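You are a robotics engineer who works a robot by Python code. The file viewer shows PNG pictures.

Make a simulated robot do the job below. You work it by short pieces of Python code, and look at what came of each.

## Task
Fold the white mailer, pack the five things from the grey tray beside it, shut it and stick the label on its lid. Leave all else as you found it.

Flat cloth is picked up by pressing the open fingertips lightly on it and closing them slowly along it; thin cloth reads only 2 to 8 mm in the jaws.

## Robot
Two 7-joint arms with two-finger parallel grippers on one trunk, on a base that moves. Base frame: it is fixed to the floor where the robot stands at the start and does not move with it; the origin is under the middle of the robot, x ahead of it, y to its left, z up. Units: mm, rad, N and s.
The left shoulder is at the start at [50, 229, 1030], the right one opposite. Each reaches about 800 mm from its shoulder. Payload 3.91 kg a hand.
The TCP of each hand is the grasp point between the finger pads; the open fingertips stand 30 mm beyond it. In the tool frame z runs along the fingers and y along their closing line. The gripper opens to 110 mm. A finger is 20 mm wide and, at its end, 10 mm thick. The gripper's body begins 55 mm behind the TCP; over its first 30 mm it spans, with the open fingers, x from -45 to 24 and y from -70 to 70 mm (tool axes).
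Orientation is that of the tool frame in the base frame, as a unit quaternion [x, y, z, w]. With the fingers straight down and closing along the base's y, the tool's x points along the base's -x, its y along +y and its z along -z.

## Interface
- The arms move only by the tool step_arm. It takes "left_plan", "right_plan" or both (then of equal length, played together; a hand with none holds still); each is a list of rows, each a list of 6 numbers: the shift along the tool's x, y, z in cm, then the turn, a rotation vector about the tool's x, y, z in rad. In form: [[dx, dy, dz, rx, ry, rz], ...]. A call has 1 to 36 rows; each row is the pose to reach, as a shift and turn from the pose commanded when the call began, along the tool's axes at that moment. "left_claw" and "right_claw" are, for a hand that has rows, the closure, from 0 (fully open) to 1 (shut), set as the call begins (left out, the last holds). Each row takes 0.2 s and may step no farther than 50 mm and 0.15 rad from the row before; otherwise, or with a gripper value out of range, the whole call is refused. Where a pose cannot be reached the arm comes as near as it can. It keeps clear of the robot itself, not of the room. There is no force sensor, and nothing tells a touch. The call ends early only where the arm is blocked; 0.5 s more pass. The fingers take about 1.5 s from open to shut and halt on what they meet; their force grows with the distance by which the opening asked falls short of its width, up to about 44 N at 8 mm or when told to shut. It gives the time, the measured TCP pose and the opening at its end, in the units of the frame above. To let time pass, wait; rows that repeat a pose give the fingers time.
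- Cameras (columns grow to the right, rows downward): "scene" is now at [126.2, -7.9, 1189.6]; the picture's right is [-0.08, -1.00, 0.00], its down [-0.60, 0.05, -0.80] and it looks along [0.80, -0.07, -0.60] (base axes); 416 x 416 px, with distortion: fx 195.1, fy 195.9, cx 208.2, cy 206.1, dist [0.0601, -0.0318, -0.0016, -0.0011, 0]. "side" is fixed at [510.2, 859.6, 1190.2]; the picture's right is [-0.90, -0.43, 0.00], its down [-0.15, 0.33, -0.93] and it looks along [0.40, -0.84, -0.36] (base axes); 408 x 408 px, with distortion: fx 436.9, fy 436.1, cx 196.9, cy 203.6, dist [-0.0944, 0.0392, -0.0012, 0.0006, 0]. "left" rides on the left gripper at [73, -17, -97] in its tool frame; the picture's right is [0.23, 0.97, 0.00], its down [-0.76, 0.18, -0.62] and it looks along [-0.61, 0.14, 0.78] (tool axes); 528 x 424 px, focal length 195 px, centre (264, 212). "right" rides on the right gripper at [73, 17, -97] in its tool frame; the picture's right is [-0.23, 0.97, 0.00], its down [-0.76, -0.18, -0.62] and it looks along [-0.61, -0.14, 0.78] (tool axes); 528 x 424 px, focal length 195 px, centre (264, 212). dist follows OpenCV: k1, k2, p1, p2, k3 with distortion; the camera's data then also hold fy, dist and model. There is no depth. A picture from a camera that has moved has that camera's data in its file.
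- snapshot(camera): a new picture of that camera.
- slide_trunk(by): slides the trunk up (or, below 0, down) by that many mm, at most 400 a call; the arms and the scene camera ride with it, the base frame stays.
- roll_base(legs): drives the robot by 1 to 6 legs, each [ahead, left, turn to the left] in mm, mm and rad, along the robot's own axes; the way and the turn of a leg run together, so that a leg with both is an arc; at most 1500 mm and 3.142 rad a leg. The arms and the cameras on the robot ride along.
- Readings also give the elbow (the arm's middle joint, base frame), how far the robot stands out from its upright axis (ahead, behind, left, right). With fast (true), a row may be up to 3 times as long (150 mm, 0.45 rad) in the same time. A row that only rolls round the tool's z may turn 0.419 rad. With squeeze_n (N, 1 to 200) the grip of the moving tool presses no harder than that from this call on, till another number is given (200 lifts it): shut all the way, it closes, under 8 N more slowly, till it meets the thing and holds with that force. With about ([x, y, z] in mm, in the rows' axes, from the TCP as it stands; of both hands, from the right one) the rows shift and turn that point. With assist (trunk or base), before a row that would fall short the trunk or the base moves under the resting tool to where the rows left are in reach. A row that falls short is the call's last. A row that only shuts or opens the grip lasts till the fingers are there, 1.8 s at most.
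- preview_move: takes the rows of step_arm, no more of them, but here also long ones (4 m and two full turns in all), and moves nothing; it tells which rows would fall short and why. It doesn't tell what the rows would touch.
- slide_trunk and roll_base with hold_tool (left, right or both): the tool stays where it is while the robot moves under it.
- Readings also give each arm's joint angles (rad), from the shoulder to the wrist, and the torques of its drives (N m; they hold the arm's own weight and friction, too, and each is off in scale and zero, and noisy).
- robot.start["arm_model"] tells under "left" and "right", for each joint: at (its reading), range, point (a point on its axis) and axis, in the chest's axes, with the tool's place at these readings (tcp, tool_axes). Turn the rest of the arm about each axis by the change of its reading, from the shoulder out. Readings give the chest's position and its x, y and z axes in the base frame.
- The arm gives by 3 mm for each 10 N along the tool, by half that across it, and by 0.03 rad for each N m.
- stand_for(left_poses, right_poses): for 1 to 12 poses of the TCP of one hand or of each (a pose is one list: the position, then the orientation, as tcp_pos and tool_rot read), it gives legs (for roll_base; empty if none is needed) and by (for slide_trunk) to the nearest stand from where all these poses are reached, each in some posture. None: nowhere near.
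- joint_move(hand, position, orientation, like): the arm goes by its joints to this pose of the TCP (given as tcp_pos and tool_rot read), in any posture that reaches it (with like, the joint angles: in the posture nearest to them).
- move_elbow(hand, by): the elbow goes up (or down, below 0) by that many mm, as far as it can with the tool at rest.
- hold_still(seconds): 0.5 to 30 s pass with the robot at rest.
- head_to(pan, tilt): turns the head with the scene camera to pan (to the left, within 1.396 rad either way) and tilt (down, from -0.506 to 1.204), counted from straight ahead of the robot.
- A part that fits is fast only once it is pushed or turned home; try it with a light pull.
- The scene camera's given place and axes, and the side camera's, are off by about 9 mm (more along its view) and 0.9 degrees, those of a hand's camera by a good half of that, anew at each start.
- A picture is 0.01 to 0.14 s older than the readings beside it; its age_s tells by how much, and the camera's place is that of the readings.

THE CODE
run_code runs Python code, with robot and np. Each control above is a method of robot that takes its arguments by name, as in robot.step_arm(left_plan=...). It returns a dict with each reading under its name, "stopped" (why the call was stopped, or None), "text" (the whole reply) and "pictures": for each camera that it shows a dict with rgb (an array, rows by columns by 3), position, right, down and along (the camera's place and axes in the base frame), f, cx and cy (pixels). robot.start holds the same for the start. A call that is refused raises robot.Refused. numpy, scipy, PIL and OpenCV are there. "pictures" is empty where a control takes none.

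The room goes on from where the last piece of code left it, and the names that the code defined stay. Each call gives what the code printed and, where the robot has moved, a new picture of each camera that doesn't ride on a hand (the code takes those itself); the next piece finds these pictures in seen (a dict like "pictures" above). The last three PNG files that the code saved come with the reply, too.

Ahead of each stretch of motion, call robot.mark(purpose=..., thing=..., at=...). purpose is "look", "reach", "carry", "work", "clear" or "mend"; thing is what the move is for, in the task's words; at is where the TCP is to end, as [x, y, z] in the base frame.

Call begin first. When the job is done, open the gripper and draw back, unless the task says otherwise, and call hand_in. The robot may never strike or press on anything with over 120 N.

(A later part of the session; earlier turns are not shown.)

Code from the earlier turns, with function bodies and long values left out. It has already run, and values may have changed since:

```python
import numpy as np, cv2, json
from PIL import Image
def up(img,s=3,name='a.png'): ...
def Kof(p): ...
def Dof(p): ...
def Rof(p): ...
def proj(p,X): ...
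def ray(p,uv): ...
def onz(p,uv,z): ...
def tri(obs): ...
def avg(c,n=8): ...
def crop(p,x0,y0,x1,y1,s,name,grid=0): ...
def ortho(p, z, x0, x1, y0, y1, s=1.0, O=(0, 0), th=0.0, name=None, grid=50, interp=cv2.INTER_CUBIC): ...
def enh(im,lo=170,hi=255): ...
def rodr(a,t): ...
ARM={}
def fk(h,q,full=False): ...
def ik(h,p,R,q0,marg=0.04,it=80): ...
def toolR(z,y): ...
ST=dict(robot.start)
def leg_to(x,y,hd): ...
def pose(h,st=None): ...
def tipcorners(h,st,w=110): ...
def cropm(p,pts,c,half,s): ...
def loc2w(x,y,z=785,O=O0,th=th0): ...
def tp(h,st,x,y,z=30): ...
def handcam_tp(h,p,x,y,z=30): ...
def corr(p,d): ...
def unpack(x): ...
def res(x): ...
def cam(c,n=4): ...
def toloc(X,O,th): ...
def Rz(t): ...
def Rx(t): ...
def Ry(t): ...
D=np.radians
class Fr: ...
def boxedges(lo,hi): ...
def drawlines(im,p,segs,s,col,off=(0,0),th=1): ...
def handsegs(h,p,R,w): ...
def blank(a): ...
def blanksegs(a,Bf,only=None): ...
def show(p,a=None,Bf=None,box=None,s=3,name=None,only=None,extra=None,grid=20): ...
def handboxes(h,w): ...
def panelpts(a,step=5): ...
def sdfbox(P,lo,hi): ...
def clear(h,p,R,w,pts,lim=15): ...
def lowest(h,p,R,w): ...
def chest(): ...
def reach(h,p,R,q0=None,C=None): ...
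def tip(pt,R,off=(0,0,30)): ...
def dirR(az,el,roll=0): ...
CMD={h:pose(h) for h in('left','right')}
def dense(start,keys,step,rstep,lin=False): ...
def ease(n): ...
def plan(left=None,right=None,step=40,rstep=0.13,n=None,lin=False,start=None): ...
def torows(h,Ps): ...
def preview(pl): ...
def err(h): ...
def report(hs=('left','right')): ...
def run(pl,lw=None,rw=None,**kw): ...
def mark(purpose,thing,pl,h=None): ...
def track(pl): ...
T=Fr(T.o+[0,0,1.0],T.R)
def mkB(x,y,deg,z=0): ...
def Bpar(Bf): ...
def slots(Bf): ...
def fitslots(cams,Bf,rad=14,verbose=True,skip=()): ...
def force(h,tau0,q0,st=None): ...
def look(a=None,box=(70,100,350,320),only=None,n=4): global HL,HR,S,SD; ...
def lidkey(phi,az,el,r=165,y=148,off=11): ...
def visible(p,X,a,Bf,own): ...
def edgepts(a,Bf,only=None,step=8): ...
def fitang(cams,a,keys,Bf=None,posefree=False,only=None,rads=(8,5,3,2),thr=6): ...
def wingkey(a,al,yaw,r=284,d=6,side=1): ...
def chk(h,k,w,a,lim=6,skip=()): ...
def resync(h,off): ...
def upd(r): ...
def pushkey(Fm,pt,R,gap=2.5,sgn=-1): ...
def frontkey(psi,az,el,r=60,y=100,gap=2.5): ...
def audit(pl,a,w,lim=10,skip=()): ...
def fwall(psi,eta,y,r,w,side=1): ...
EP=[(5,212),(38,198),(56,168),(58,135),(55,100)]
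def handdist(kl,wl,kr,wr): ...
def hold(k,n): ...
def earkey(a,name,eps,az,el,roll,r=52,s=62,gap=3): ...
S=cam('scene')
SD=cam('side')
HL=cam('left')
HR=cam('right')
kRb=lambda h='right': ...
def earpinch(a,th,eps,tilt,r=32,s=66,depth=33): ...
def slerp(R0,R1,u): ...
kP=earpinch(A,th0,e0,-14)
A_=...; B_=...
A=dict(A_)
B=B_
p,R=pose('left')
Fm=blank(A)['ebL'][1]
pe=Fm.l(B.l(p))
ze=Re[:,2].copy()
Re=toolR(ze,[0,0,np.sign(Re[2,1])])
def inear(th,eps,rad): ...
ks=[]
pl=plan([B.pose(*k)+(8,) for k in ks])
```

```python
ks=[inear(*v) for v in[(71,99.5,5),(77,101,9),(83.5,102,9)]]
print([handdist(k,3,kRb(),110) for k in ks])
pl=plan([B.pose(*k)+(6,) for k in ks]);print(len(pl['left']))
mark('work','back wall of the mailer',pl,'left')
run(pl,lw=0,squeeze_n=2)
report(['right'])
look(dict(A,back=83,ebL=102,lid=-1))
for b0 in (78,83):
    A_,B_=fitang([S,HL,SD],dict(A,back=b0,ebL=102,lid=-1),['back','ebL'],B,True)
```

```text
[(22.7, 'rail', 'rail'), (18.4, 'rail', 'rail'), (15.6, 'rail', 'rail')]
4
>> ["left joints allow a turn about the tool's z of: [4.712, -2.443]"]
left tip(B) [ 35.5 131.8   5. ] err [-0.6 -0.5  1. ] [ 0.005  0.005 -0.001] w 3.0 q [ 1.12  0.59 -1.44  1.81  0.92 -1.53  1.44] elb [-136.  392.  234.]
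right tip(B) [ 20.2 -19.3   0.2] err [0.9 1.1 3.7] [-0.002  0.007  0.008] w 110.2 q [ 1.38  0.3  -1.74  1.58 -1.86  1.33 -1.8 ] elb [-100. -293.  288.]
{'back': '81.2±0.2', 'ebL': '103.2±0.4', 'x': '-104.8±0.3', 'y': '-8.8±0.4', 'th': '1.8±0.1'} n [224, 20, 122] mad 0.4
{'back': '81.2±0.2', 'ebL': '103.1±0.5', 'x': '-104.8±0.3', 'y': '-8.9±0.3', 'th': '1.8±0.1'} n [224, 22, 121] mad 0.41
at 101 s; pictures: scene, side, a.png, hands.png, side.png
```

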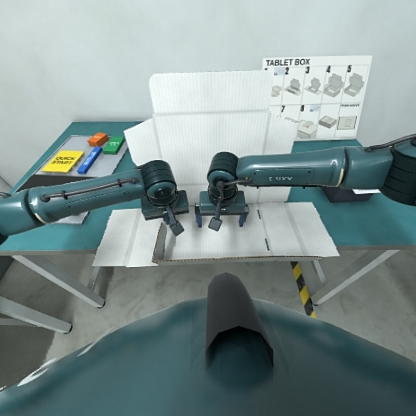

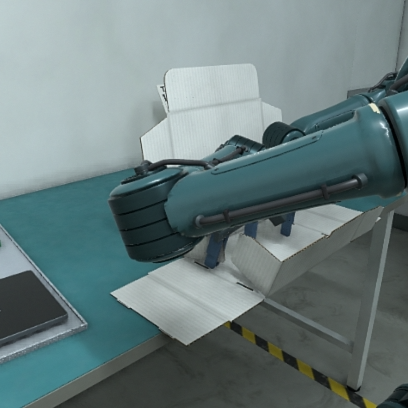

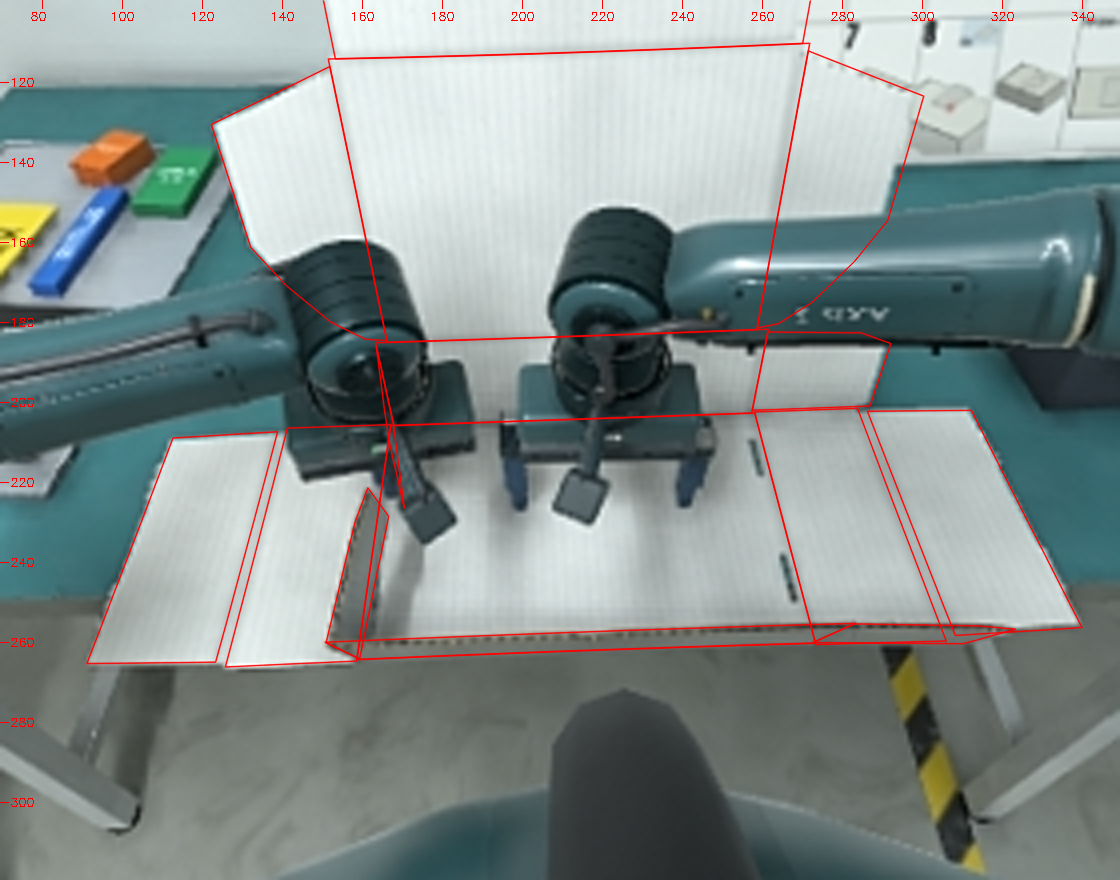

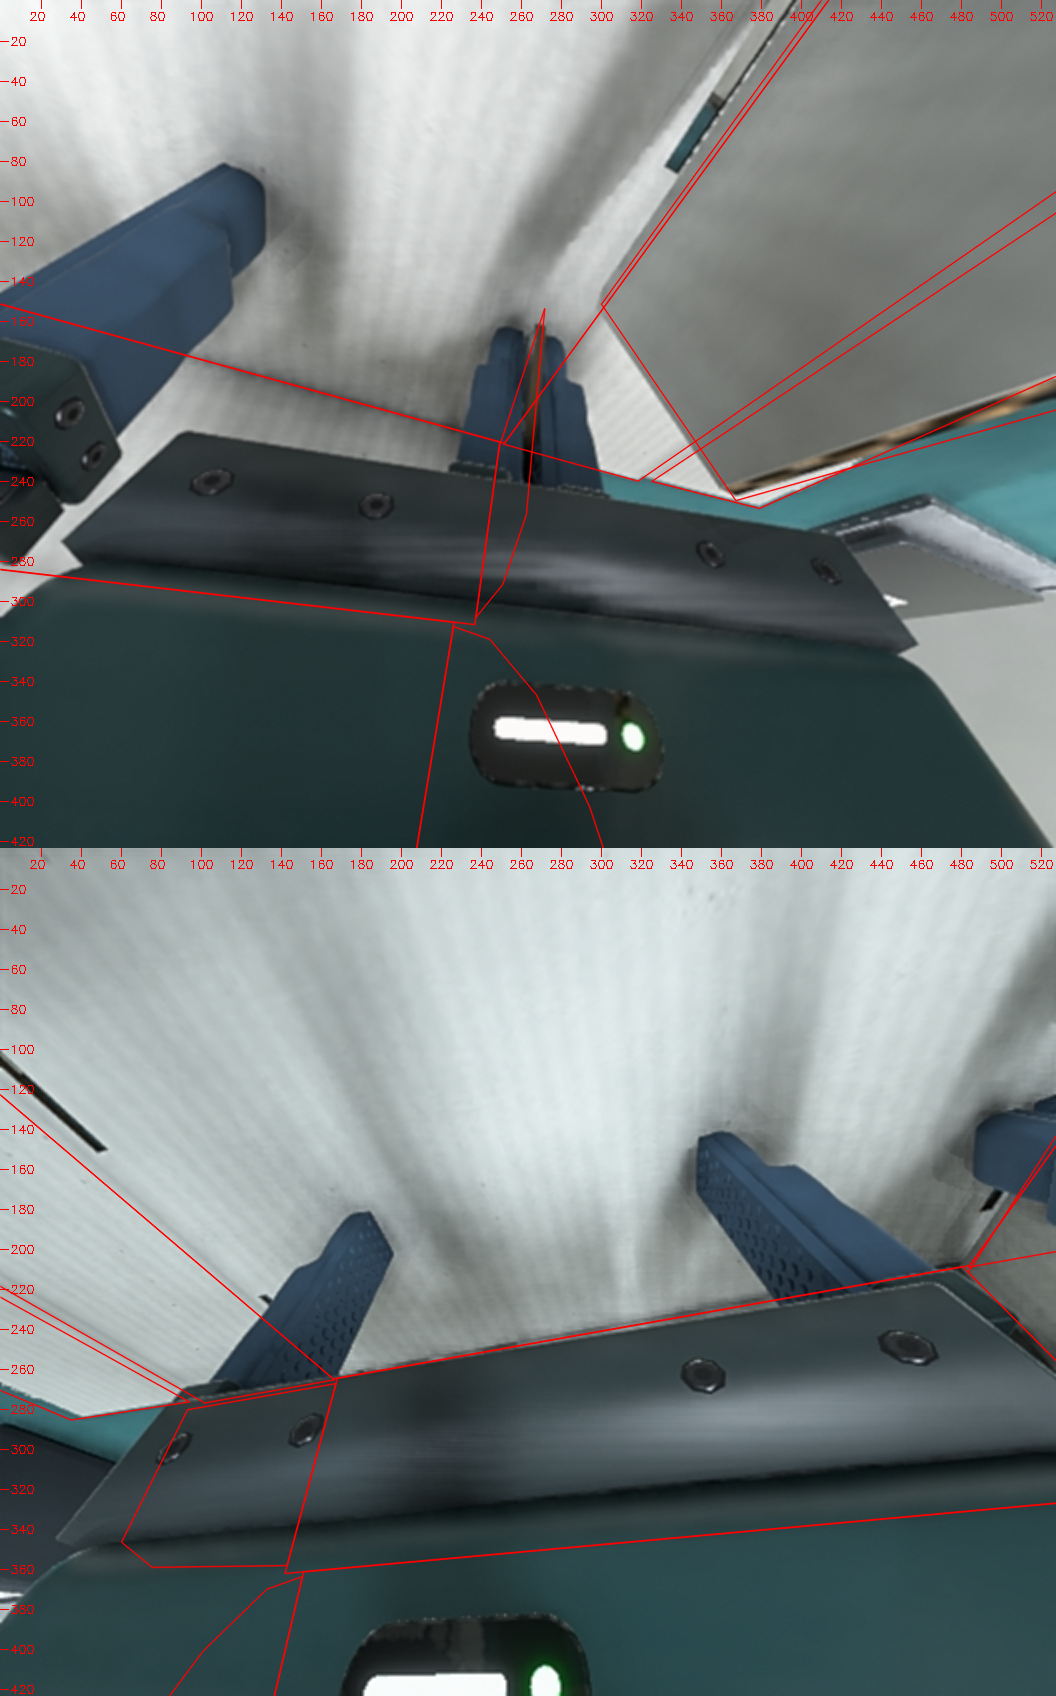

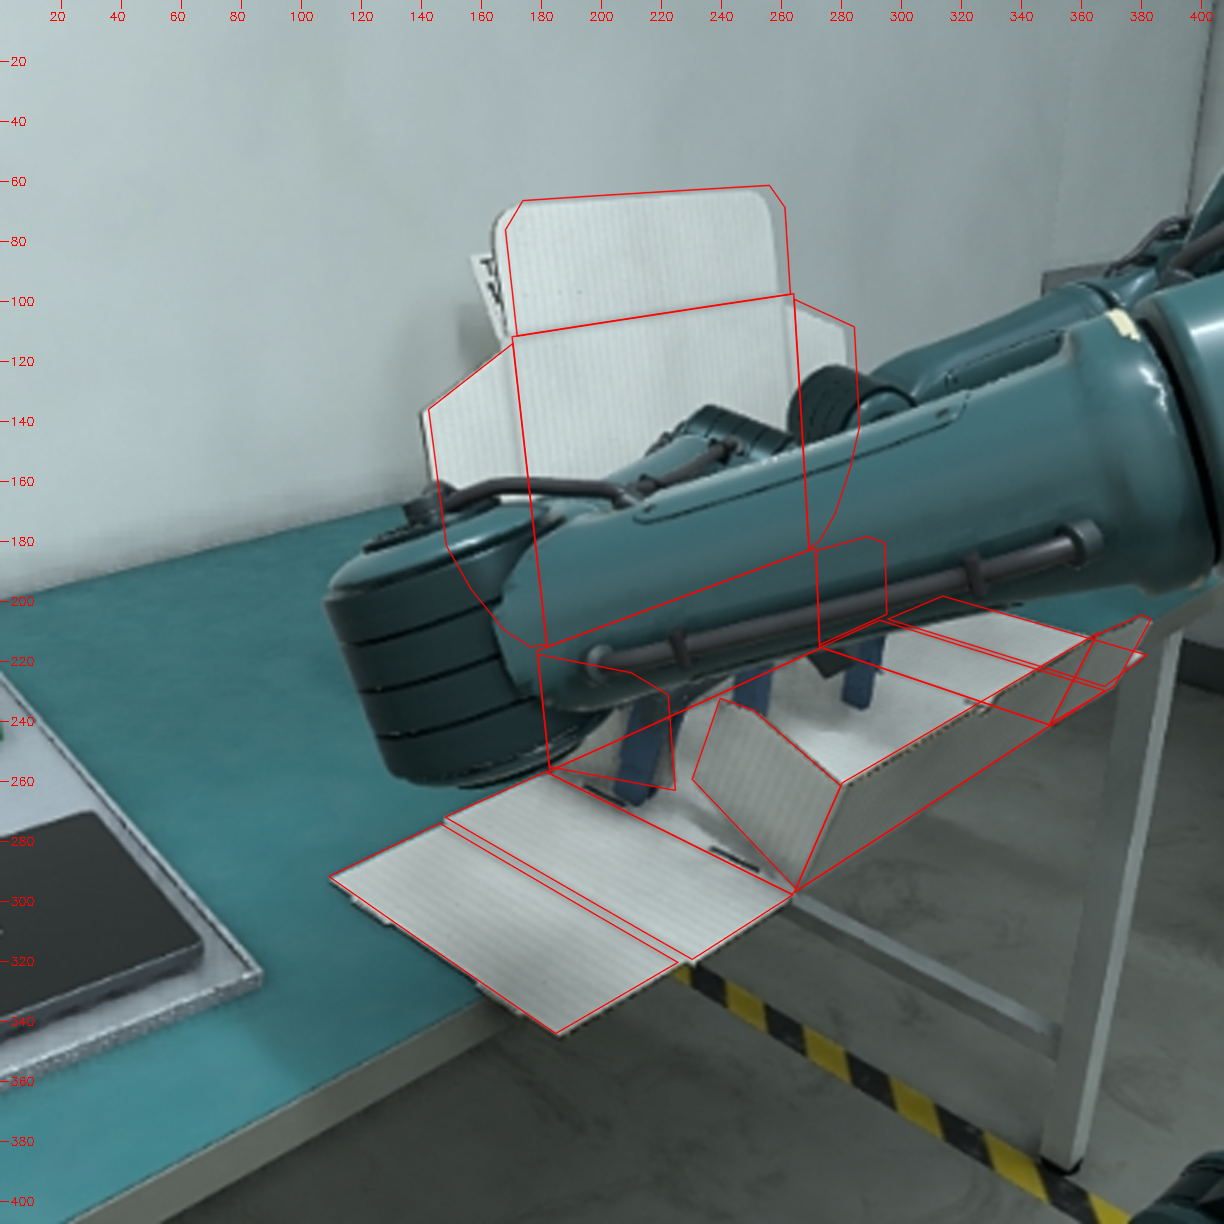

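```python
A=dict(A_);B=B_;A.update(lid=-1.5)
def Rside(el,pitch,side=-1):
    "camera toward the robot; fingers el below level pointing inward from that side, pitched away from the robot"
    z=np.array([np.sin(D(pitch)),-side*np.cos(D(pitch))*np.cos(D(el)),-np.cos(D(pitch))*np.sin(D(el))])
    return toolR(z,[0,np.sin(D(el)),-side*np.cos(D(el))])
def ekey(a,name,eps,R,r,s,gap=2):
    b=dict(a);b[name]=eps;sx=1 if name[1]=='b' else -1;sy=1 if name[2]=='L' else -1
    return pushkey(blank(b)[name][1],(sx*(99+r),sy*(145.5+s)),R,gap)
print(Rside(90,0).round(2),EP)
A83=dict(A,back=83)
kLb=kRb('left')
EB=[(-6,54,-6,50,82),(18,56,-2,48,77),(48,64,6,46,70),(85,72,12,44,64),(120,76,18,42,62),(145,78,22,42,62),(161,78,24,42,62)]
q=None
for e,el,pt,r,s in EB:
    k=ekey(A83,'ebR',e,Rside(el,pt),r,s);q,er=reach('right',*B.pose(*k),q)
    print(e,(k[0]+30*k[1][:,2]).round(),chk('right',k,0,dict(A83,ebR=max(e,0)),15)[1],handdist(kLb,3,k,0)[0],q.round(2),round(er,4))
EF=[(-8,50,18,46,78),(18,52,16,44,74),(48,58,14,40,68),(85,64,12,36,64),(120,68,10,34,62),(150,70,8,32,62)]
for e,el,pt,r,s in EF:
    k=ekey(A83,'efR',e,Rside(el,pt),r,s);q,er=reach('right',*B.pose(*k),q)
    print(e,(k[0]+30*k[1][:,2]).round(),chk('right',k,0,dict(A83,ebR=87,efR=max(e,0)),15)[1],handdist(kLb,3,k,0)[0],q.round(2),round(er,4))
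```

```text
[[-1.  0.  0.]
 [ 0.  1.  0.]
 [ 0.  0. -1.]] [(5, 212), (38, 198), (56, 168), (58, 135), (55, 100)]
-6 [ 126. -226.   47.] [(9.9, 'ebR', 'f+'), (10.7, 'ebR', 'f-'), (11.8, 'ebR', 'F-'), (11.9, 'ebR', 'F+')] 305.3 [ 1.08  0.61 -0.94  0.92 -1.46  1.57 -2.96] 0.0653
18 [  95. -223.   49.] [(2.5, 'ebR', 'f+'), (5.3, 'ebR', 'f-'), (6.2, 'ebR', 'F+'), (8.3, 'ebR', 'F-')] 295.4 [ 1.    0.72 -0.93  1.17 -1.47  1.49 -2.89] 0.0004
48 [  64. -204.   51.] [(2.7, 'ebR', 'f+'), (3.3, 'ebR', 'F+'), (9.4, 'ebR', 'f-'), (13.8, 'ebR', 'F-')] 260.5 [ 0.93  0.85 -0.96  1.58 -1.64  1.34 -2.59] 0.0001
85 [  42. -164.   51.] [(2.7, 'ebR', 'f+'), (4.3, 'ebR', 'F+'), (11.8, 'ebR', 'f-')] 202.7 [ 0.95  0.84 -1.06  1.83 -1.9   1.32 -2.29] 0.0
120 [  44. -127.   49.] [(2.2, 'ebR', 'f+'), (8.4, 'ebR', 'F+'), (10.4, 'ebR', 'f-')] 157.4 [ 0.97  0.75 -1.13  1.91 -2.11  1.34 -2.1 ] 0.0004
145 [  57. -103.   47.] [(2.2, 'ebR', 'f+'), (7.7, 'ebR', 'f-'), (12.2, 'ebR', 'F+')] 130.0 [ 0.98  0.67 -1.17  1.89 -2.24  1.35 -2.03] 0.0
161 [ 72. -91.  46.] [(2.9, 'ebR', 'f+'), (5.2, 'ebR', 'f-'), (14.5, 'ebR', 'F+')] 119.6 [ 0.99  0.62 -1.18  1.84 -2.29  1.33 -2.02] 0.0
-8 [-135. -221.   37.] [(11.9, 'efR', 'f+'), (13.1, 'efR', 'F+'), (13.9, 'efR', 'f-')] 292.1 [ 0.43  1.63 -1.1   2.31 -1.4   0.39 -2.74] 0.0001
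18 [-104. -221.   45.] [(3.0, 'efR', 'f+'), (5.5, 'efR', 'F+'), (6.5, 'efR', 'f-'), (11.7, 'efR', 'F-')] 285.6 [ 0.5   1.53 -1.01  2.24 -1.45  0.59 -2.64] 0.0004
48 [ -73. -202.   50.] [(3.0, 'efR', 'f+'), (7.8, 'efR', 'F+'), (9.6, 'efR', 'f-')] 264.2 [ 0.6   1.34 -0.94  2.2  -1.67  0.86 -2.4 ] 0.0
85 [ -50. -162.   53.] [(2.1, 'efR', 'f+'), (8.0, 'efR', 'F+'), (11.1, 'efR', 'f-')] 214.6 [ 0.73  1.09 -0.96  2.17 -1.85  1.14 -2.2 ] 0.0
120 [ -51. -127.   51.] [(2.2, 'efR', 'f+'), (7.8, 'efR', 'F+'), (9.5, 'efR', 'f-')] 173.9 [ 0.8   0.94 -1.02  2.16 -1.95  1.3  -2.07] 0.0003
150 [-67. -99.  44.] [(3.0, 'efR', 'f+'), (6.3, 'efR', 'f-'), (7.9, 'efR', 'F+'), (13.7, 'efR', 'F-')] 142.9 [ 0.81  0.84 -1.07  2.18 -2.01  1.38 -1.98] 0.0001
at 101 s; pictures: none, as the robot has not moved
```

```python
def allik(h,k,C=None,n=40,seed=0,Bf=None):
    rs=np.random.RandomState(seed);rng=np.array(ARM[h]['rng']);out=[];C=C or chest();p,R=(Bf or B).pose(*k)
    for i in range(n):
        q0=rs.uniform(rng[:,0],rng[:,1]);q0[3]=1.5;q,e=reach(h,p,R,q0,C)
        if e<2e-3:out.append((q,(Bf or B).l(C.w(fk(h,q,True)[2][3])),np.min(np.minimum(q-rng[:,0],rng[:,1]-q))))
    return sorted(out,key=lambda t:-t[2])
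def sidept(th1,th2,d,x,side=-1,face=0):
    n='L' if side>0 else 'R';Fm=blank({'o'+n:th1,'i'+n:th2})['i'+n][1];return Fm.w([x,side*(238+d),face])
for th1,el,pt,x in[(0,0,22,-80),(30,8,22,-75),(60,22,20,-60),(90,38,15,-40)]:
    R=Rside(el,pt);k=tip(sidept(th1,0,42,x,face=-3),R,(0,30+10,30))
    print(th1,(k[0]+30*R[:,2]).round())
    for q,e,m in allik('right',k,n=25)[:4]:print('   ',q.round(2),e.round(),round(m,2))
```

```text
0 [ -80. -280.  -43.]
    [-0.05  0.88 -0.44  1.17 -0.41  1.34  2.5 ] [-396. -445.  142.] 0.51
    [-0.09  0.46  0.27  1.17  2.04 -1.64 -0.33] [-408. -353.   71.] 0.37
    [-0.07  0.39  0.36  1.17  1.94 -1.7  -0.3 ] [-402. -337.   63.] 0.31
    [ 1.    1.01 -2.31  1.17 -2.44 -1.43 -1.28] [-264. -471.  240.] 0.25
30 [ -75. -269.   24.]
    [-0.19  1.13 -0.36  1.57 -0.34  1.05  2.57] [-414. -489.  208.] 0.43
    [-0.17  0.42  0.41  1.57  1.89 -1.59 -0.05] [-430. -345.   68.] 0.42
    [-0.16  0.41  0.42  1.57  1.88 -1.61 -0.04] [-428. -341.   66.] 0.4
    [-0.05  0.23  0.61  1.57  1.67 -1.82  0.  ] [-398. -292.   47.] 0.19
60 [ -60. -232.   76.]
    [-0.12  0.46  0.36  1.9   1.68 -1.54  0.23] [-417. -355.   72.] 0.47
    [-0.12  0.45  0.37  1.9   1.67 -1.55  0.23] [-415. -352.   71.] 0.46
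    [-0.15  1.33 -0.33  1.9   2.59 -0.76 -0.28] [-400. -511.  265.] 0.28
    [-0.    0.22  0.52  1.9   1.49 -1.81  0.24] [-383. -290.   47.] 0.2
90 [ -40. -176.  100.]
    [ 0.09  0.57  0.08  2.06  1.44 -1.53  0.53] [-360. -382.   90.] 0.45
    [ 0.2   1.11 -0.36  2.06  1.77 -0.97  0.51] [-359. -488.  211.] 0.45
    [ 0.74  1.34 -1.04  2.06  2.02 -0.7   0.39] [-340. -511.  288.] 0.45
    [ 0.1   0.9  -0.13  2.06 -1.52  1.2  -2.6 ] [-366. -453.  154.] 0.41
at 101 s; pictures: none, as the robot has not moved
```

```python
pL,RL=kRb('left');tL=pL+30*RL[:,2];RL2=Ry(D(-1.5))@RL
print(RL[:,2].round(3),RL2[:,2].round(3),tL.round(1))
kLp=tip(tL+[0,0,-8.5],RL2)
pR,RR=kRb('right');tR=pR+30*RR[:,2]
pl={'left':[B.pose(*kLp)]*3,'right':[B.pose(*tip(tR+d,RR)) for d in([0,0,0],[0,-2,16],[0,-22,38])]}
print(handdist(kLp,3,kRb(),110))
mark('clear','floor of the mailer (right hand hands over to the left)',pl,'right')
run(pl,lw=0,squeeze_n=200)
S=cam('scene');HL=cam('left');HR=cam('right');SD=cam('side')
A_,B_=fitang([S,HL,HR,SD],dict(A,back=83,ebL=102,lid=-1),['back','lid','ebL','front','efR','ebR'],B,True)
show(S,A_,B_,(70,60,350,280),4,'a.png');Image.fromarray(np.vstack([show(HL,A_,B_,s=2),show(HR,A_,B_,s=2)])).save('hands.png')
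```

```text
[ 0.25   0.074 -0.965] [ 0.275  0.074 -0.959] [ 37.8 132.2   4. ]
(14.5, 'house', 'rail')
>> ["left joints allow a turn about the tool's z of: [4.887, -2.443]", "right joints allow a turn about the tool's z of: [5.236, -1.222]"]
left tip(B) [ 38.  132.8   2.2] err [0.5 0.5 6.9] [0.004 0.014 0.002] w 2.4 q [ 1.13  0.59 -1.46  1.82  0.9  -1.52  1.46] elb [-129.  393.  235.]
right tip(B) [ 20.5 -42.6  33.3] err [ 0.8 -0.4 -1.3] [-0.     0.003 -0.002] w 110.2 q [ 1.44  0.38 -1.71  1.67 -1.82  1.37 -1.81] elb [-107. -319.  306.]
{'back': '94.1±0.7', 'lid': '-16.8±0.9', 'ebL': '101.6±0.5', 'front': '73.3±0.2', 'efR': '-1.8±0.7', 'ebR': '-4.8±1.5', 'x': '-105.6±0.3', 'y': '-8.3±0.3', 'th': '1.6±0.1'} n [242, 8, 17, 131] mad 0.35
at 102 s; pictures: scene, side, a.png, hands.png
```

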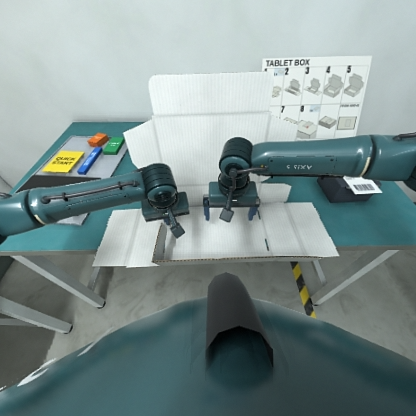

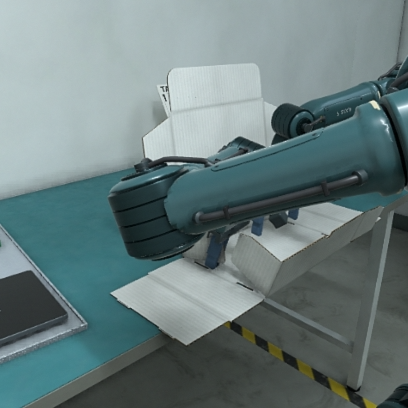

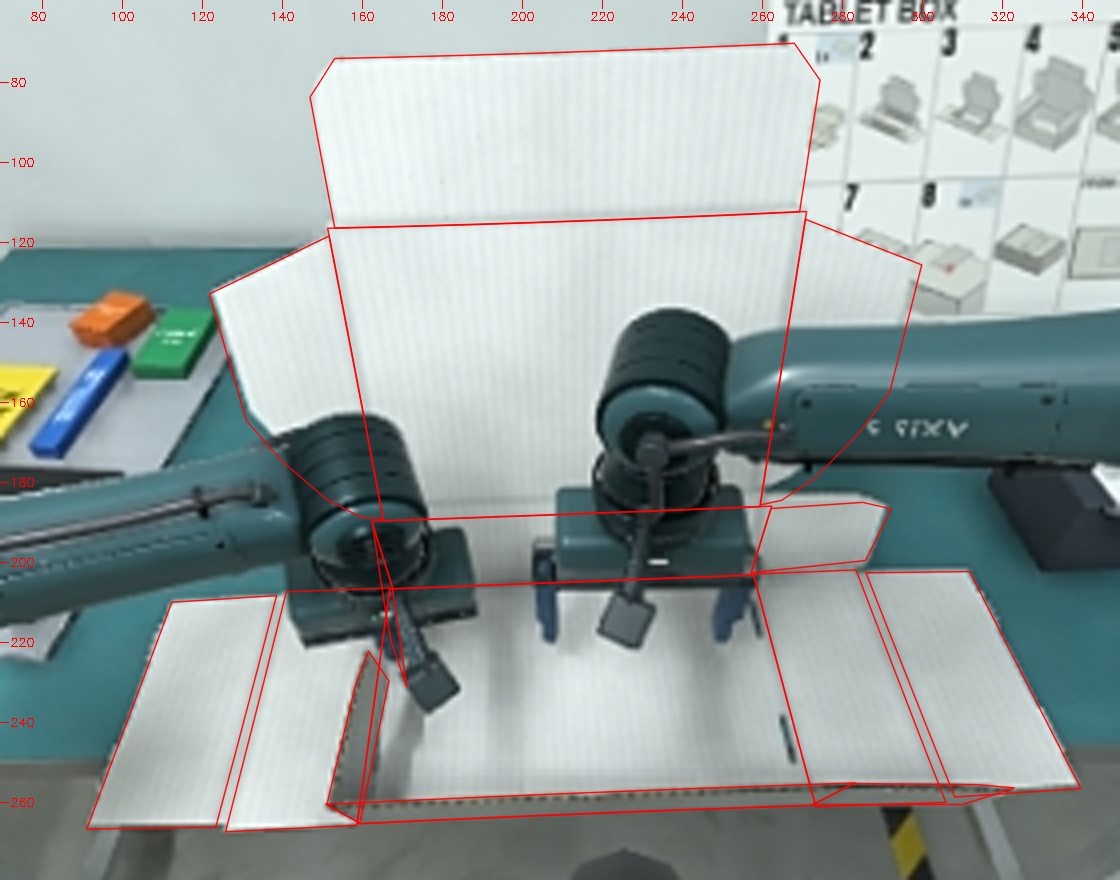

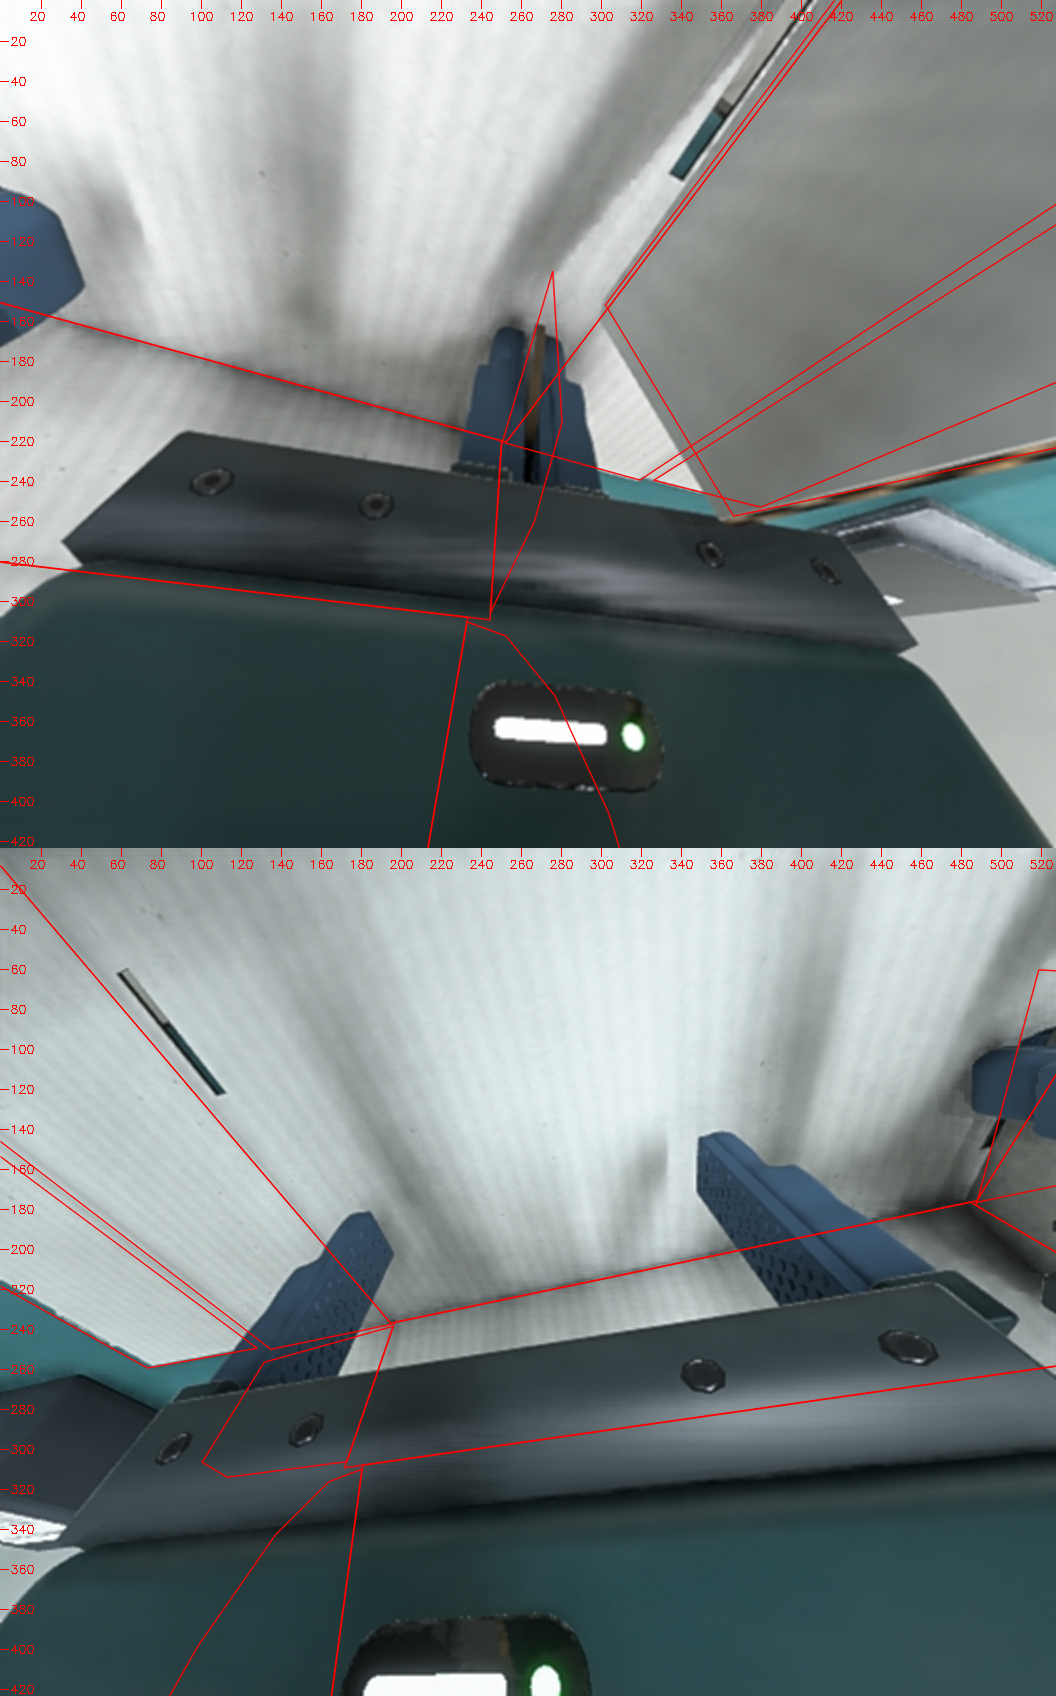

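```python
A_,B_=fitang([S,HL,HR,SD],dict(A,back=83,ebL=102,lid=-1.0),['back','ebL','front'],B,True)
A=dict(A_);B=B_;kLb=kRb('left')
def Rs(el,pitch,roll=0,side=-1): return Rside(el,pitch,side)@Rz(D(-side*roll))
EB=[(-6,54,-4,28,50,82),(18,56,-2,22,48,77),(48,64,6,14,46,70),(85,72,12,6,44,64),(120,76,18,0,42,62),(145,78,22,0,42,62),(163,78,24,0,42,62)]
kE=[ekey(A,'ebR',e,Rs(el,pt,ro),r,s) for e,el,pt,ro,r,s in EB]
for (e,*_),k in zip(EB,kE):print(e,(k[0]+30*k[1][:,2]).round(),k[1][:,0].round(2),chk('right',k,0,dict(A,ebR=max(e,0)),15)[1])
ks=[tip((28,-150,50),Rs(74,5,8)),tip((55,-245,52),Rs(60,2,18)),tip((102,-272,50),Rs(54,-2,26)),tip((128,-255,48),Rs(54,-4,28)),kE[0]]
plA=plan(None,[B.pose(*k) for k in ks]);audit(plA,A,10,12);preview(plA)
st={'right':plA['right'][-1]}
plB=plan(None,[B.pose(*k)+(24,) for k in kE[1:]],start=st);print(len(plA['right']),len(plB['right']))
preview({'right':plA['right']+plB['right']})
```

```text
{'back': '82.7±0.2', 'ebL': '105.3±0.3', 'front': '73.2±0.2', 'x': '-105.7±0.3', 'y': '-8.1±0.3', 'th': '1.7±0.1'} n [240, 10, 16, 131] mad 0.44
-6 [ 129. -225.   47.] [-0.88  0.34  0.33] [(10.2, 'ebR', 'f-'), (10.7, 'ebR', 'F-'), (14.2, 'ebR', 'f+')]
18 [  93. -223.   49.] [-0.93  0.29  0.24] [(2.3, 'ebR', 'f-'), (2.9, 'ebR', 'f+'), (5.3, 'ebR', 'F-'), (6.0, 'ebR', 'F+')]
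48 [  64. -204.   51.] [-0.96  0.26  0.01] [(2.6, 'ebR', 'f+'), (4.0, 'ebR', 'F+'), (7.5, 'ebR', 'f-'), (11.8, 'ebR', 'F-')]
85 [  42. -165.   52.] [-0.97  0.16 -0.16] [(3.2, 'ebR', 'f+'), (4.2, 'ebR', 'F+'), (11.5, 'ebR', 'f-')]
120 [  44. -127.   49.] [-0.95  0.07 -0.3 ] [(2.2, 'ebR', 'f+'), (8.4, 'ebR', 'F+'), (10.4, 'ebR', 'f-')]
145 [  58. -103.   48.] [-0.93  0.08 -0.37] [(2.2, 'ebR', 'f+'), (7.7, 'ebR', 'f-'), (12.3, 'ebR', 'F+')]
163 [ 74. -90.  45.] [-0.91  0.08 -0.4 ] [(2.7, 'ebR', 'f+'), (4.8, 'ebR', 'f-'), (14.8, 'ebR', 'F+')]
right 9 [ 129. -225.   47.] [(8.4, 'ebR', 'f-'), (10.7, 'ebR', 'F-')] ik 0.0 elbow [-243. -401.  282.]
preview 10 rows: every row is in reach
10 10
preview 20 rows: every row is in reach
at 102 s; pictures: scene, side
```

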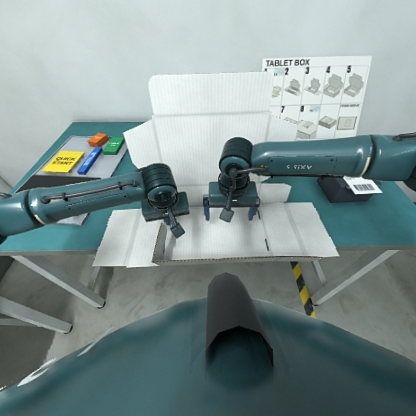

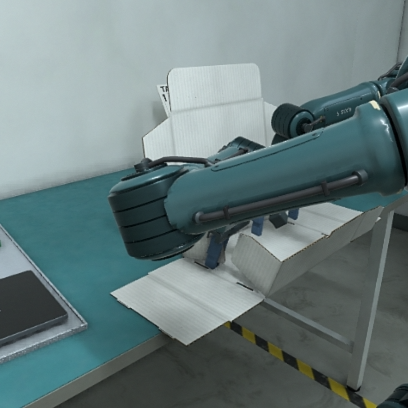

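```python
def boxpts(x0,x1,y0,y1,z,st=6): 
    g=np.stack(np.meshgrid(np.linspace(x0,x1,int((x1-x0)/st)+2),np.linspace(y0,y1,int((y1-y0)/st)+2),[z]),-1).reshape(-1,3);return g
def obst():
    o={'disp':boxpts(-36,104,-490,-378,70),'table':np.vstack([boxpts(-157,-140,-630,690,-3,5),boxpts(-140,200,-630,690,-3,15),boxpts(-157,-157,-630,690,-18,5),boxpts(-157,-157,-630,690,-33,5)]),'tablet':boxpts(-45,120,391,650,15)}
    return {n:B.l(T.w(v)) for n,v in o.items()}
def audit2(pl,a,w0,w1,lim=10,skip=(),rate=73):
    pts={n:v for n,v in panelpts(a).items() if n not in skip};pts.update({n:v for n,v in obst().items() if n not in skip})
    for h,Ps in pl.items():
        q=np.array(ST[h+'_joint angles']);pr=CMD[h]
        for i,(p,R) in enumerate(Ps):
            t=0.2*(i+1);w=w0+np.clip(w1-w0,-rate*t,rate*t);cs=[]
            for u in(0.5,1):
                pp=pr[0]+(p-pr[0])*u;RR=slerp(pr[1],R,u);cs+=clear(h,B.l(pp),B.R.T@RR,w,pts,lim)
            pr=(p,R);q,e=reach(h,p,R,q);el=T.l(chest().w(fk(h,q,True)[2][3]))
            if cs or e>3e-3 or (el[2]<110 and el[0]>-240):print(h,i,B.l(p+30*R[:,2]).round(),'w%d'%w,sorted(cs)[:3],'ik',round(e,3),'elbow',el.round())
audit2(plA,A,110,0,20)
```

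```text
right 7 [ 108. -271.   50.] w0 [(14.7, 'disp', 'rail'), (19.7, 'disp', 'rail')] ik 0.001 elbow [-270. -437.  285.]
right 8 [ 128. -245.   47.] w0 [(10.7, 'ebR', 'f+'), (13.2, 'ebR', 'f-'), (14.2, 'ebR', 'f+')] ik 0.0 elbow [-245. -404.  283.]
right 9 [ 129. -225.   47.] w0 [(10.2, 'ebR', 'f-'), (10.4, 'ebR', 'f-'), (10.7, 'ebR', 'F-')] ik 0.0 elbow [-243. -401.  282.]
at 102 s; pictures: none, as the robot has not moved
```

```python
mark('reach','right back ear of the mailer',plA,'right')
run(plA,rw=0)
mark('work','right back ear of the mailer',plB,'right')
run(plB)
report(['left'])
look(dict(A,ebR=160))
for e0 in (150,160):
    A_,B_=fitang([S,HR,SD],dict(A,ebR=e0),['back','ebR','front'],B,True)
```

```text
>> ["right joints allow a turn about the tool's z of: [5.934, -0.349]"]
right tip(B) [ 132.  -224.8   45.7] err [ 2.9  0.6 -1. ] [0.005 0.001 0.004] w 0.1 q [ 1.28  0.62 -1.41  0.84 -1.09  1.4  -2.62] elb [-145. -389.  277.]
>> ["right joints allow a turn about the tool's z of: [5.585, -1.571]"]
right tip(B) [ 75.  -88.   43.6] err [ 0.7  2.  -1.8] [-0.003  0.004 -0.001] w 0.1 q [ 1.37  0.65 -1.66  1.82 -2.12  1.08 -1.82] elb [-146. -392.  292.]
left tip(B) [ 38.5 131.4   2.3] err [ 0.4 -0.1  6.9] [ 0.004  0.012 -0.006] w 2.4 q [ 1.13  0.59 -1.46  1.82  0.91 -1.52  1.46] elb [-131.  389.  234.]
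{'back': '82.8±0.2', 'ebR': '161.6±0.6', 'front': '72.7±0.3', 'x': '-106.5±0.2', 'y': '-8.3±0.3', 'th': '1.3±0.1'} n [239, 34, 125] mad 0.32
{'back': '82.8±0.2', 'ebR': '161.3±0.6', 'front': '72.7±0.3', 'x': '-106.5±0.2', 'y': '-8.3±0.3', 'th': '1.3±0.1'} n [237, 32, 125] mad 0.27
at 107 s; pictures: scene, side, a.png, hands.png, side.png
```

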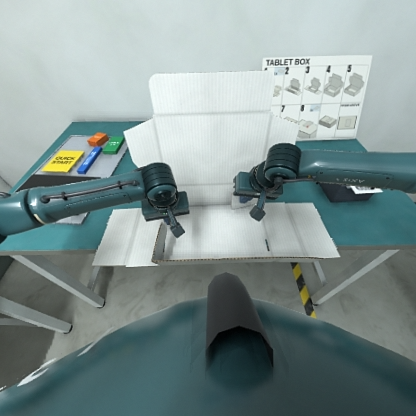

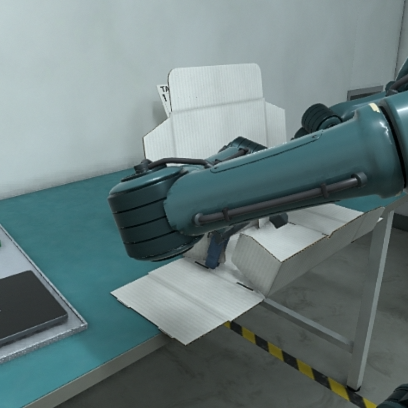

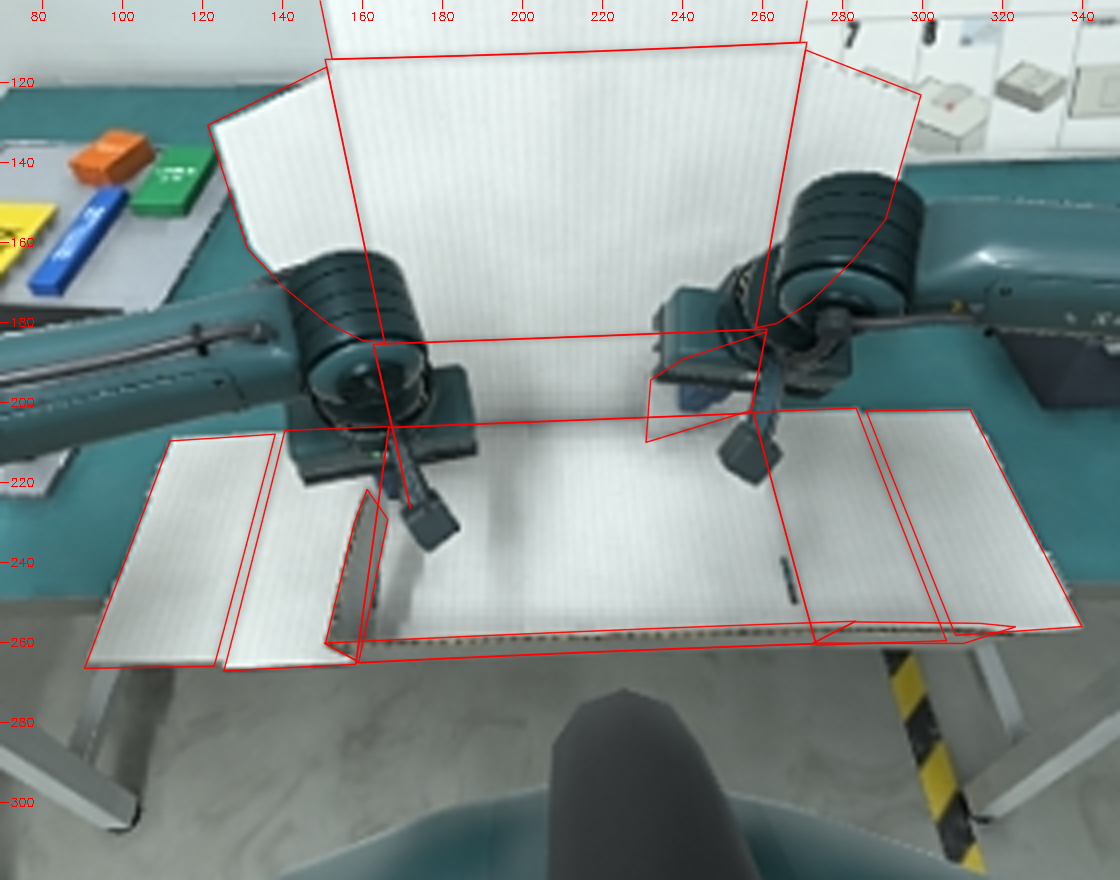

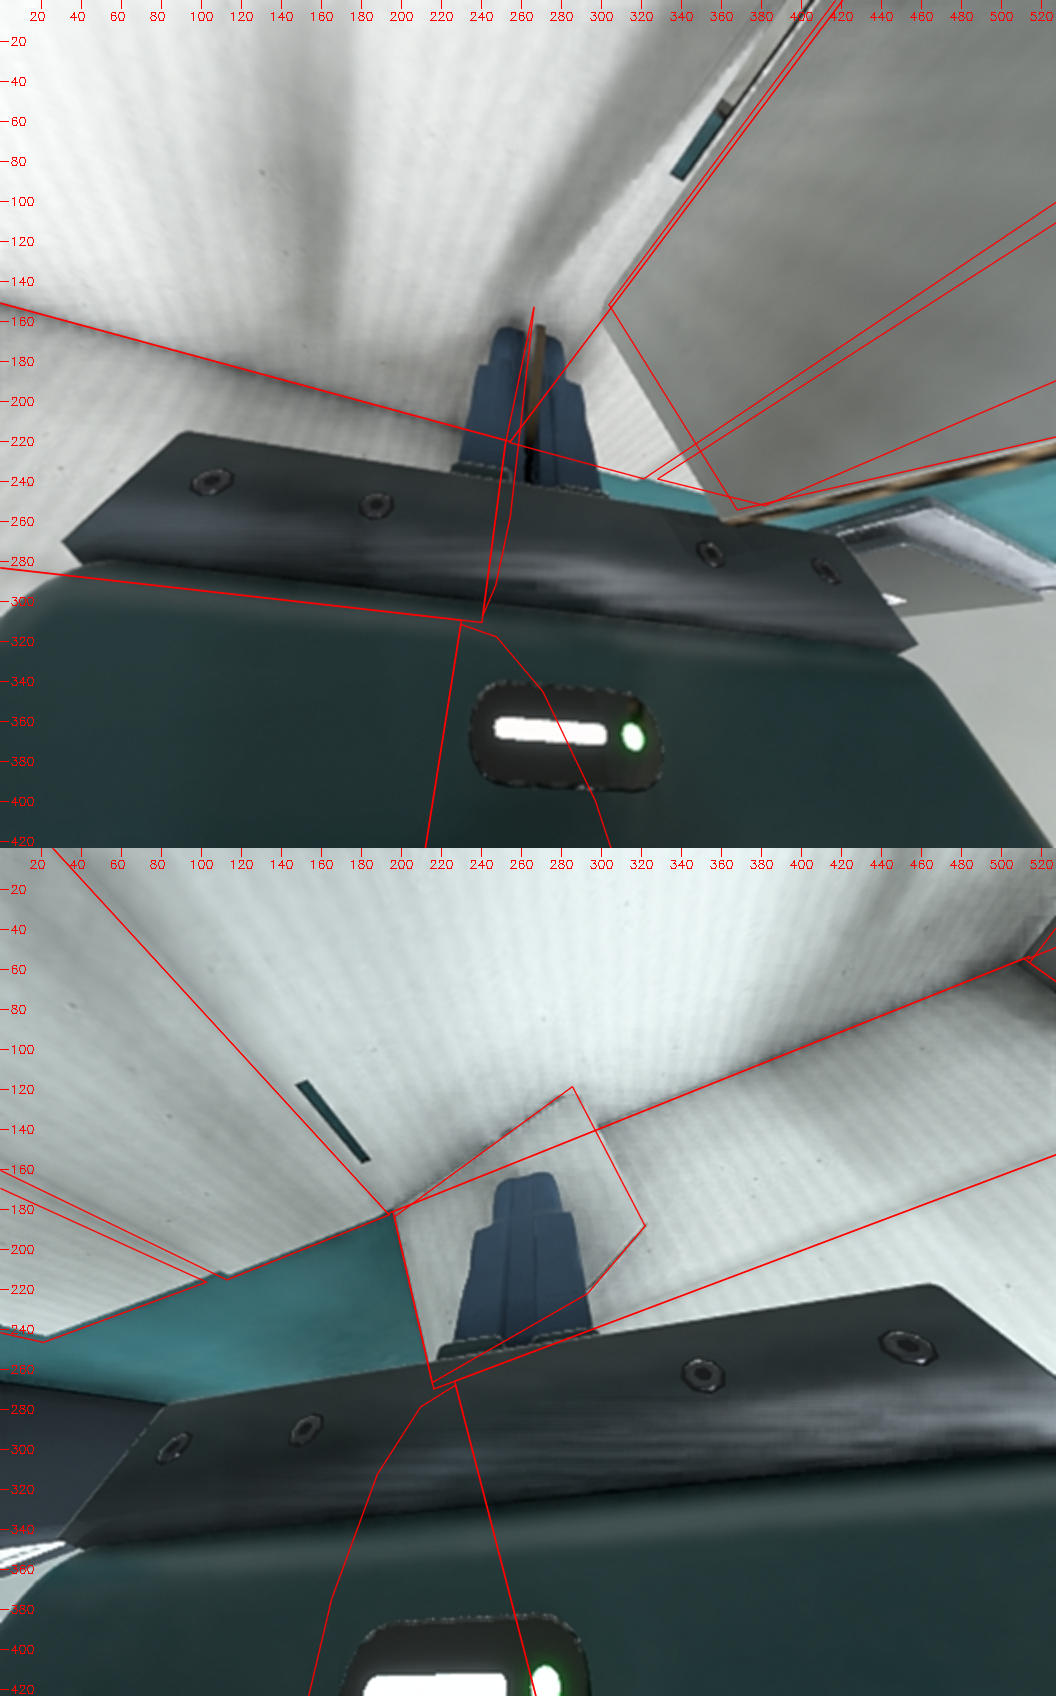

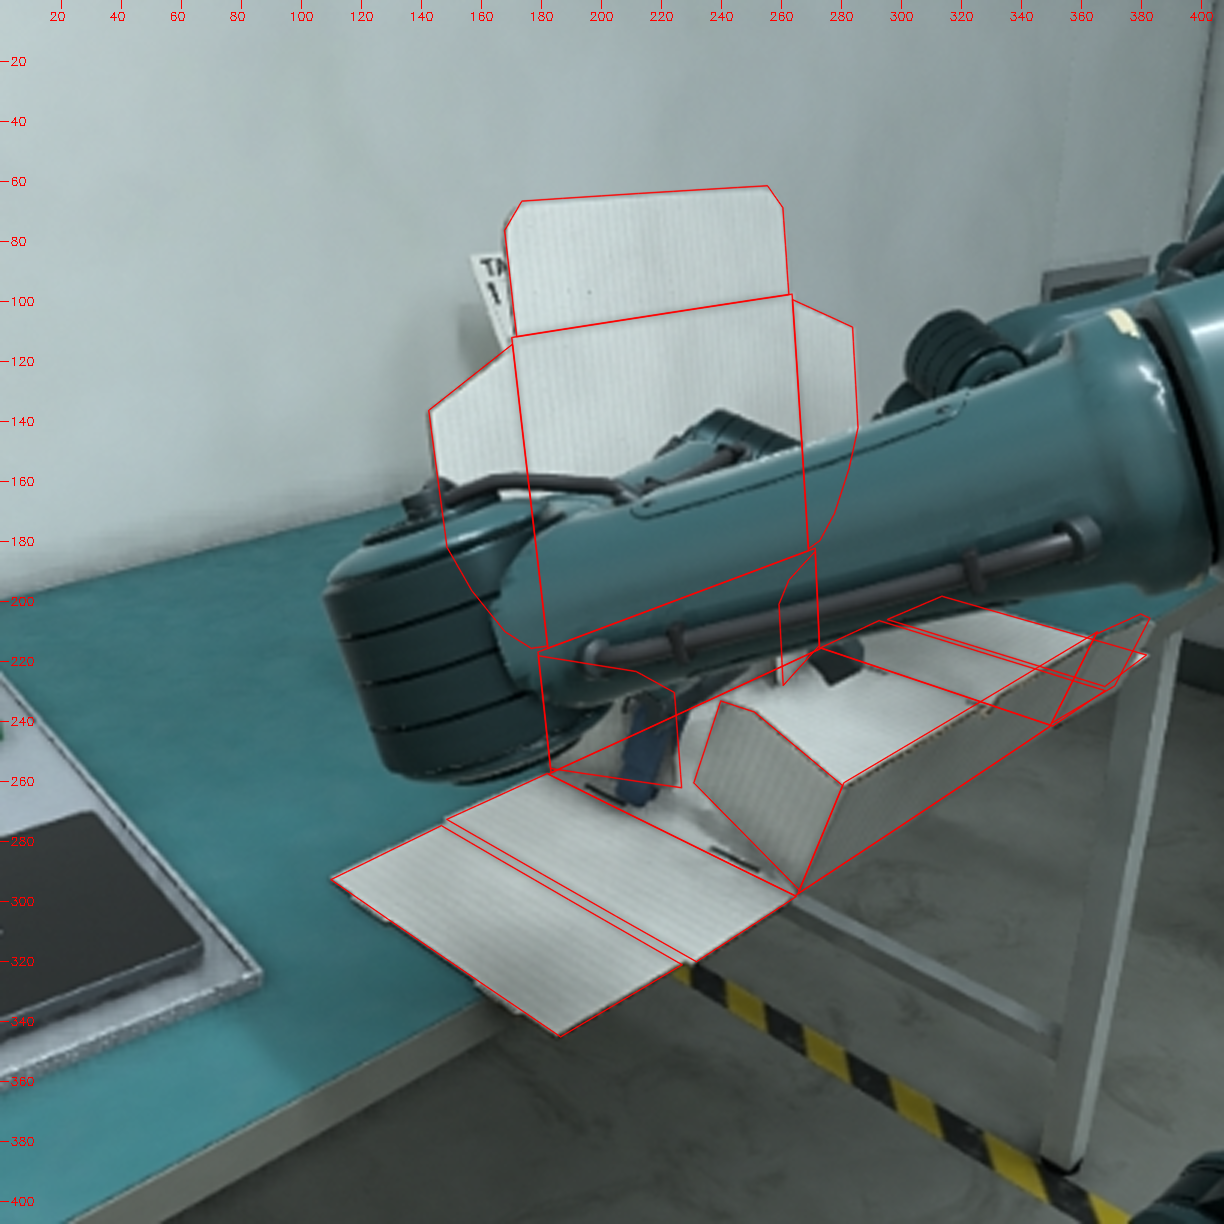

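```python
A=dict(A_);B=B_
ks=[tip((54,-104,60),Rs(81,19)),tip((42,-126,86),Rs(86,12)),tip((38,-148,98),Rs(90,6))]
pl=plan(None,[B.pose(*k)+(28,) for k in ks]);print(len(pl['right']));audit2(pl,dict(A,ebR=120),0,0,6)
mark('clear','right back ear of the mailer',pl,'right')
run(pl)
S=cam('scene');HL=cam('left');HR=cam('right');SD=cam('side')
for e0 in (82,90):
    A_,B_=fitang([S,HR,SD],dict(A,ebR=e0),['back','ebR','front'],B,True)
show(S,A_,B_,(70,60,350,280),4,'a.png');show(HR,A_,B_,s=2,name='hands.png');
```

```text
4
right 0 [  58. -100.   56.] w0 [(-5.4, 'ebR', 'F-'), (-4.4, 'ebR', 'F-'), (-2.6, 'ebR', 'f-')] ik 0.0 elbow [-246. -414.  305.]
right 1 [  47. -113.   72.] w0 [(-5.0, 'ebR', 'f+'), (-4.8, 'ebR', 'f-'), (-2.9, 'ebR', 'f+')] ik 0.0 elbow [-245. -416.  318.]
right 2 [  41. -129.   88.] w0 [(-0.5, 'ebR', 'f+')] ik 0.0 elbow [-244. -415.  331.]
>> ["right joints allow a turn about the tool's z of: [5.061, -0.873]"]
right tip(B) [  38.8 -146.6   96.5] err [ 1.   1.3 -1.5] [ 0.003  0.006 -0.002] w 0.1 q [ 1.56  0.68 -1.65  1.78 -1.68  1.44 -2.06] elb [-142. -399.  343.]
{'back': '82.7±0.2', 'ebR': '83.0±0.3', 'front': '72.5±0.3', 'x': '-106.4±0.3', 'y': '-8.2±0.3', 'th': '1.3±0.1'} n [231, 49, 123] mad 0.31
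{'back': '82.7±0.2', 'ebR': '86.2±0.5', 'front': '72.6±0.3', 'x': '-106.5±0.3', 'y': '-8.2±0.3', 'th': '1.3±0.1'} n [231, 45, 124] mad 0.45
at 109 s; pictures: scene, side, a.png, hands.png
```

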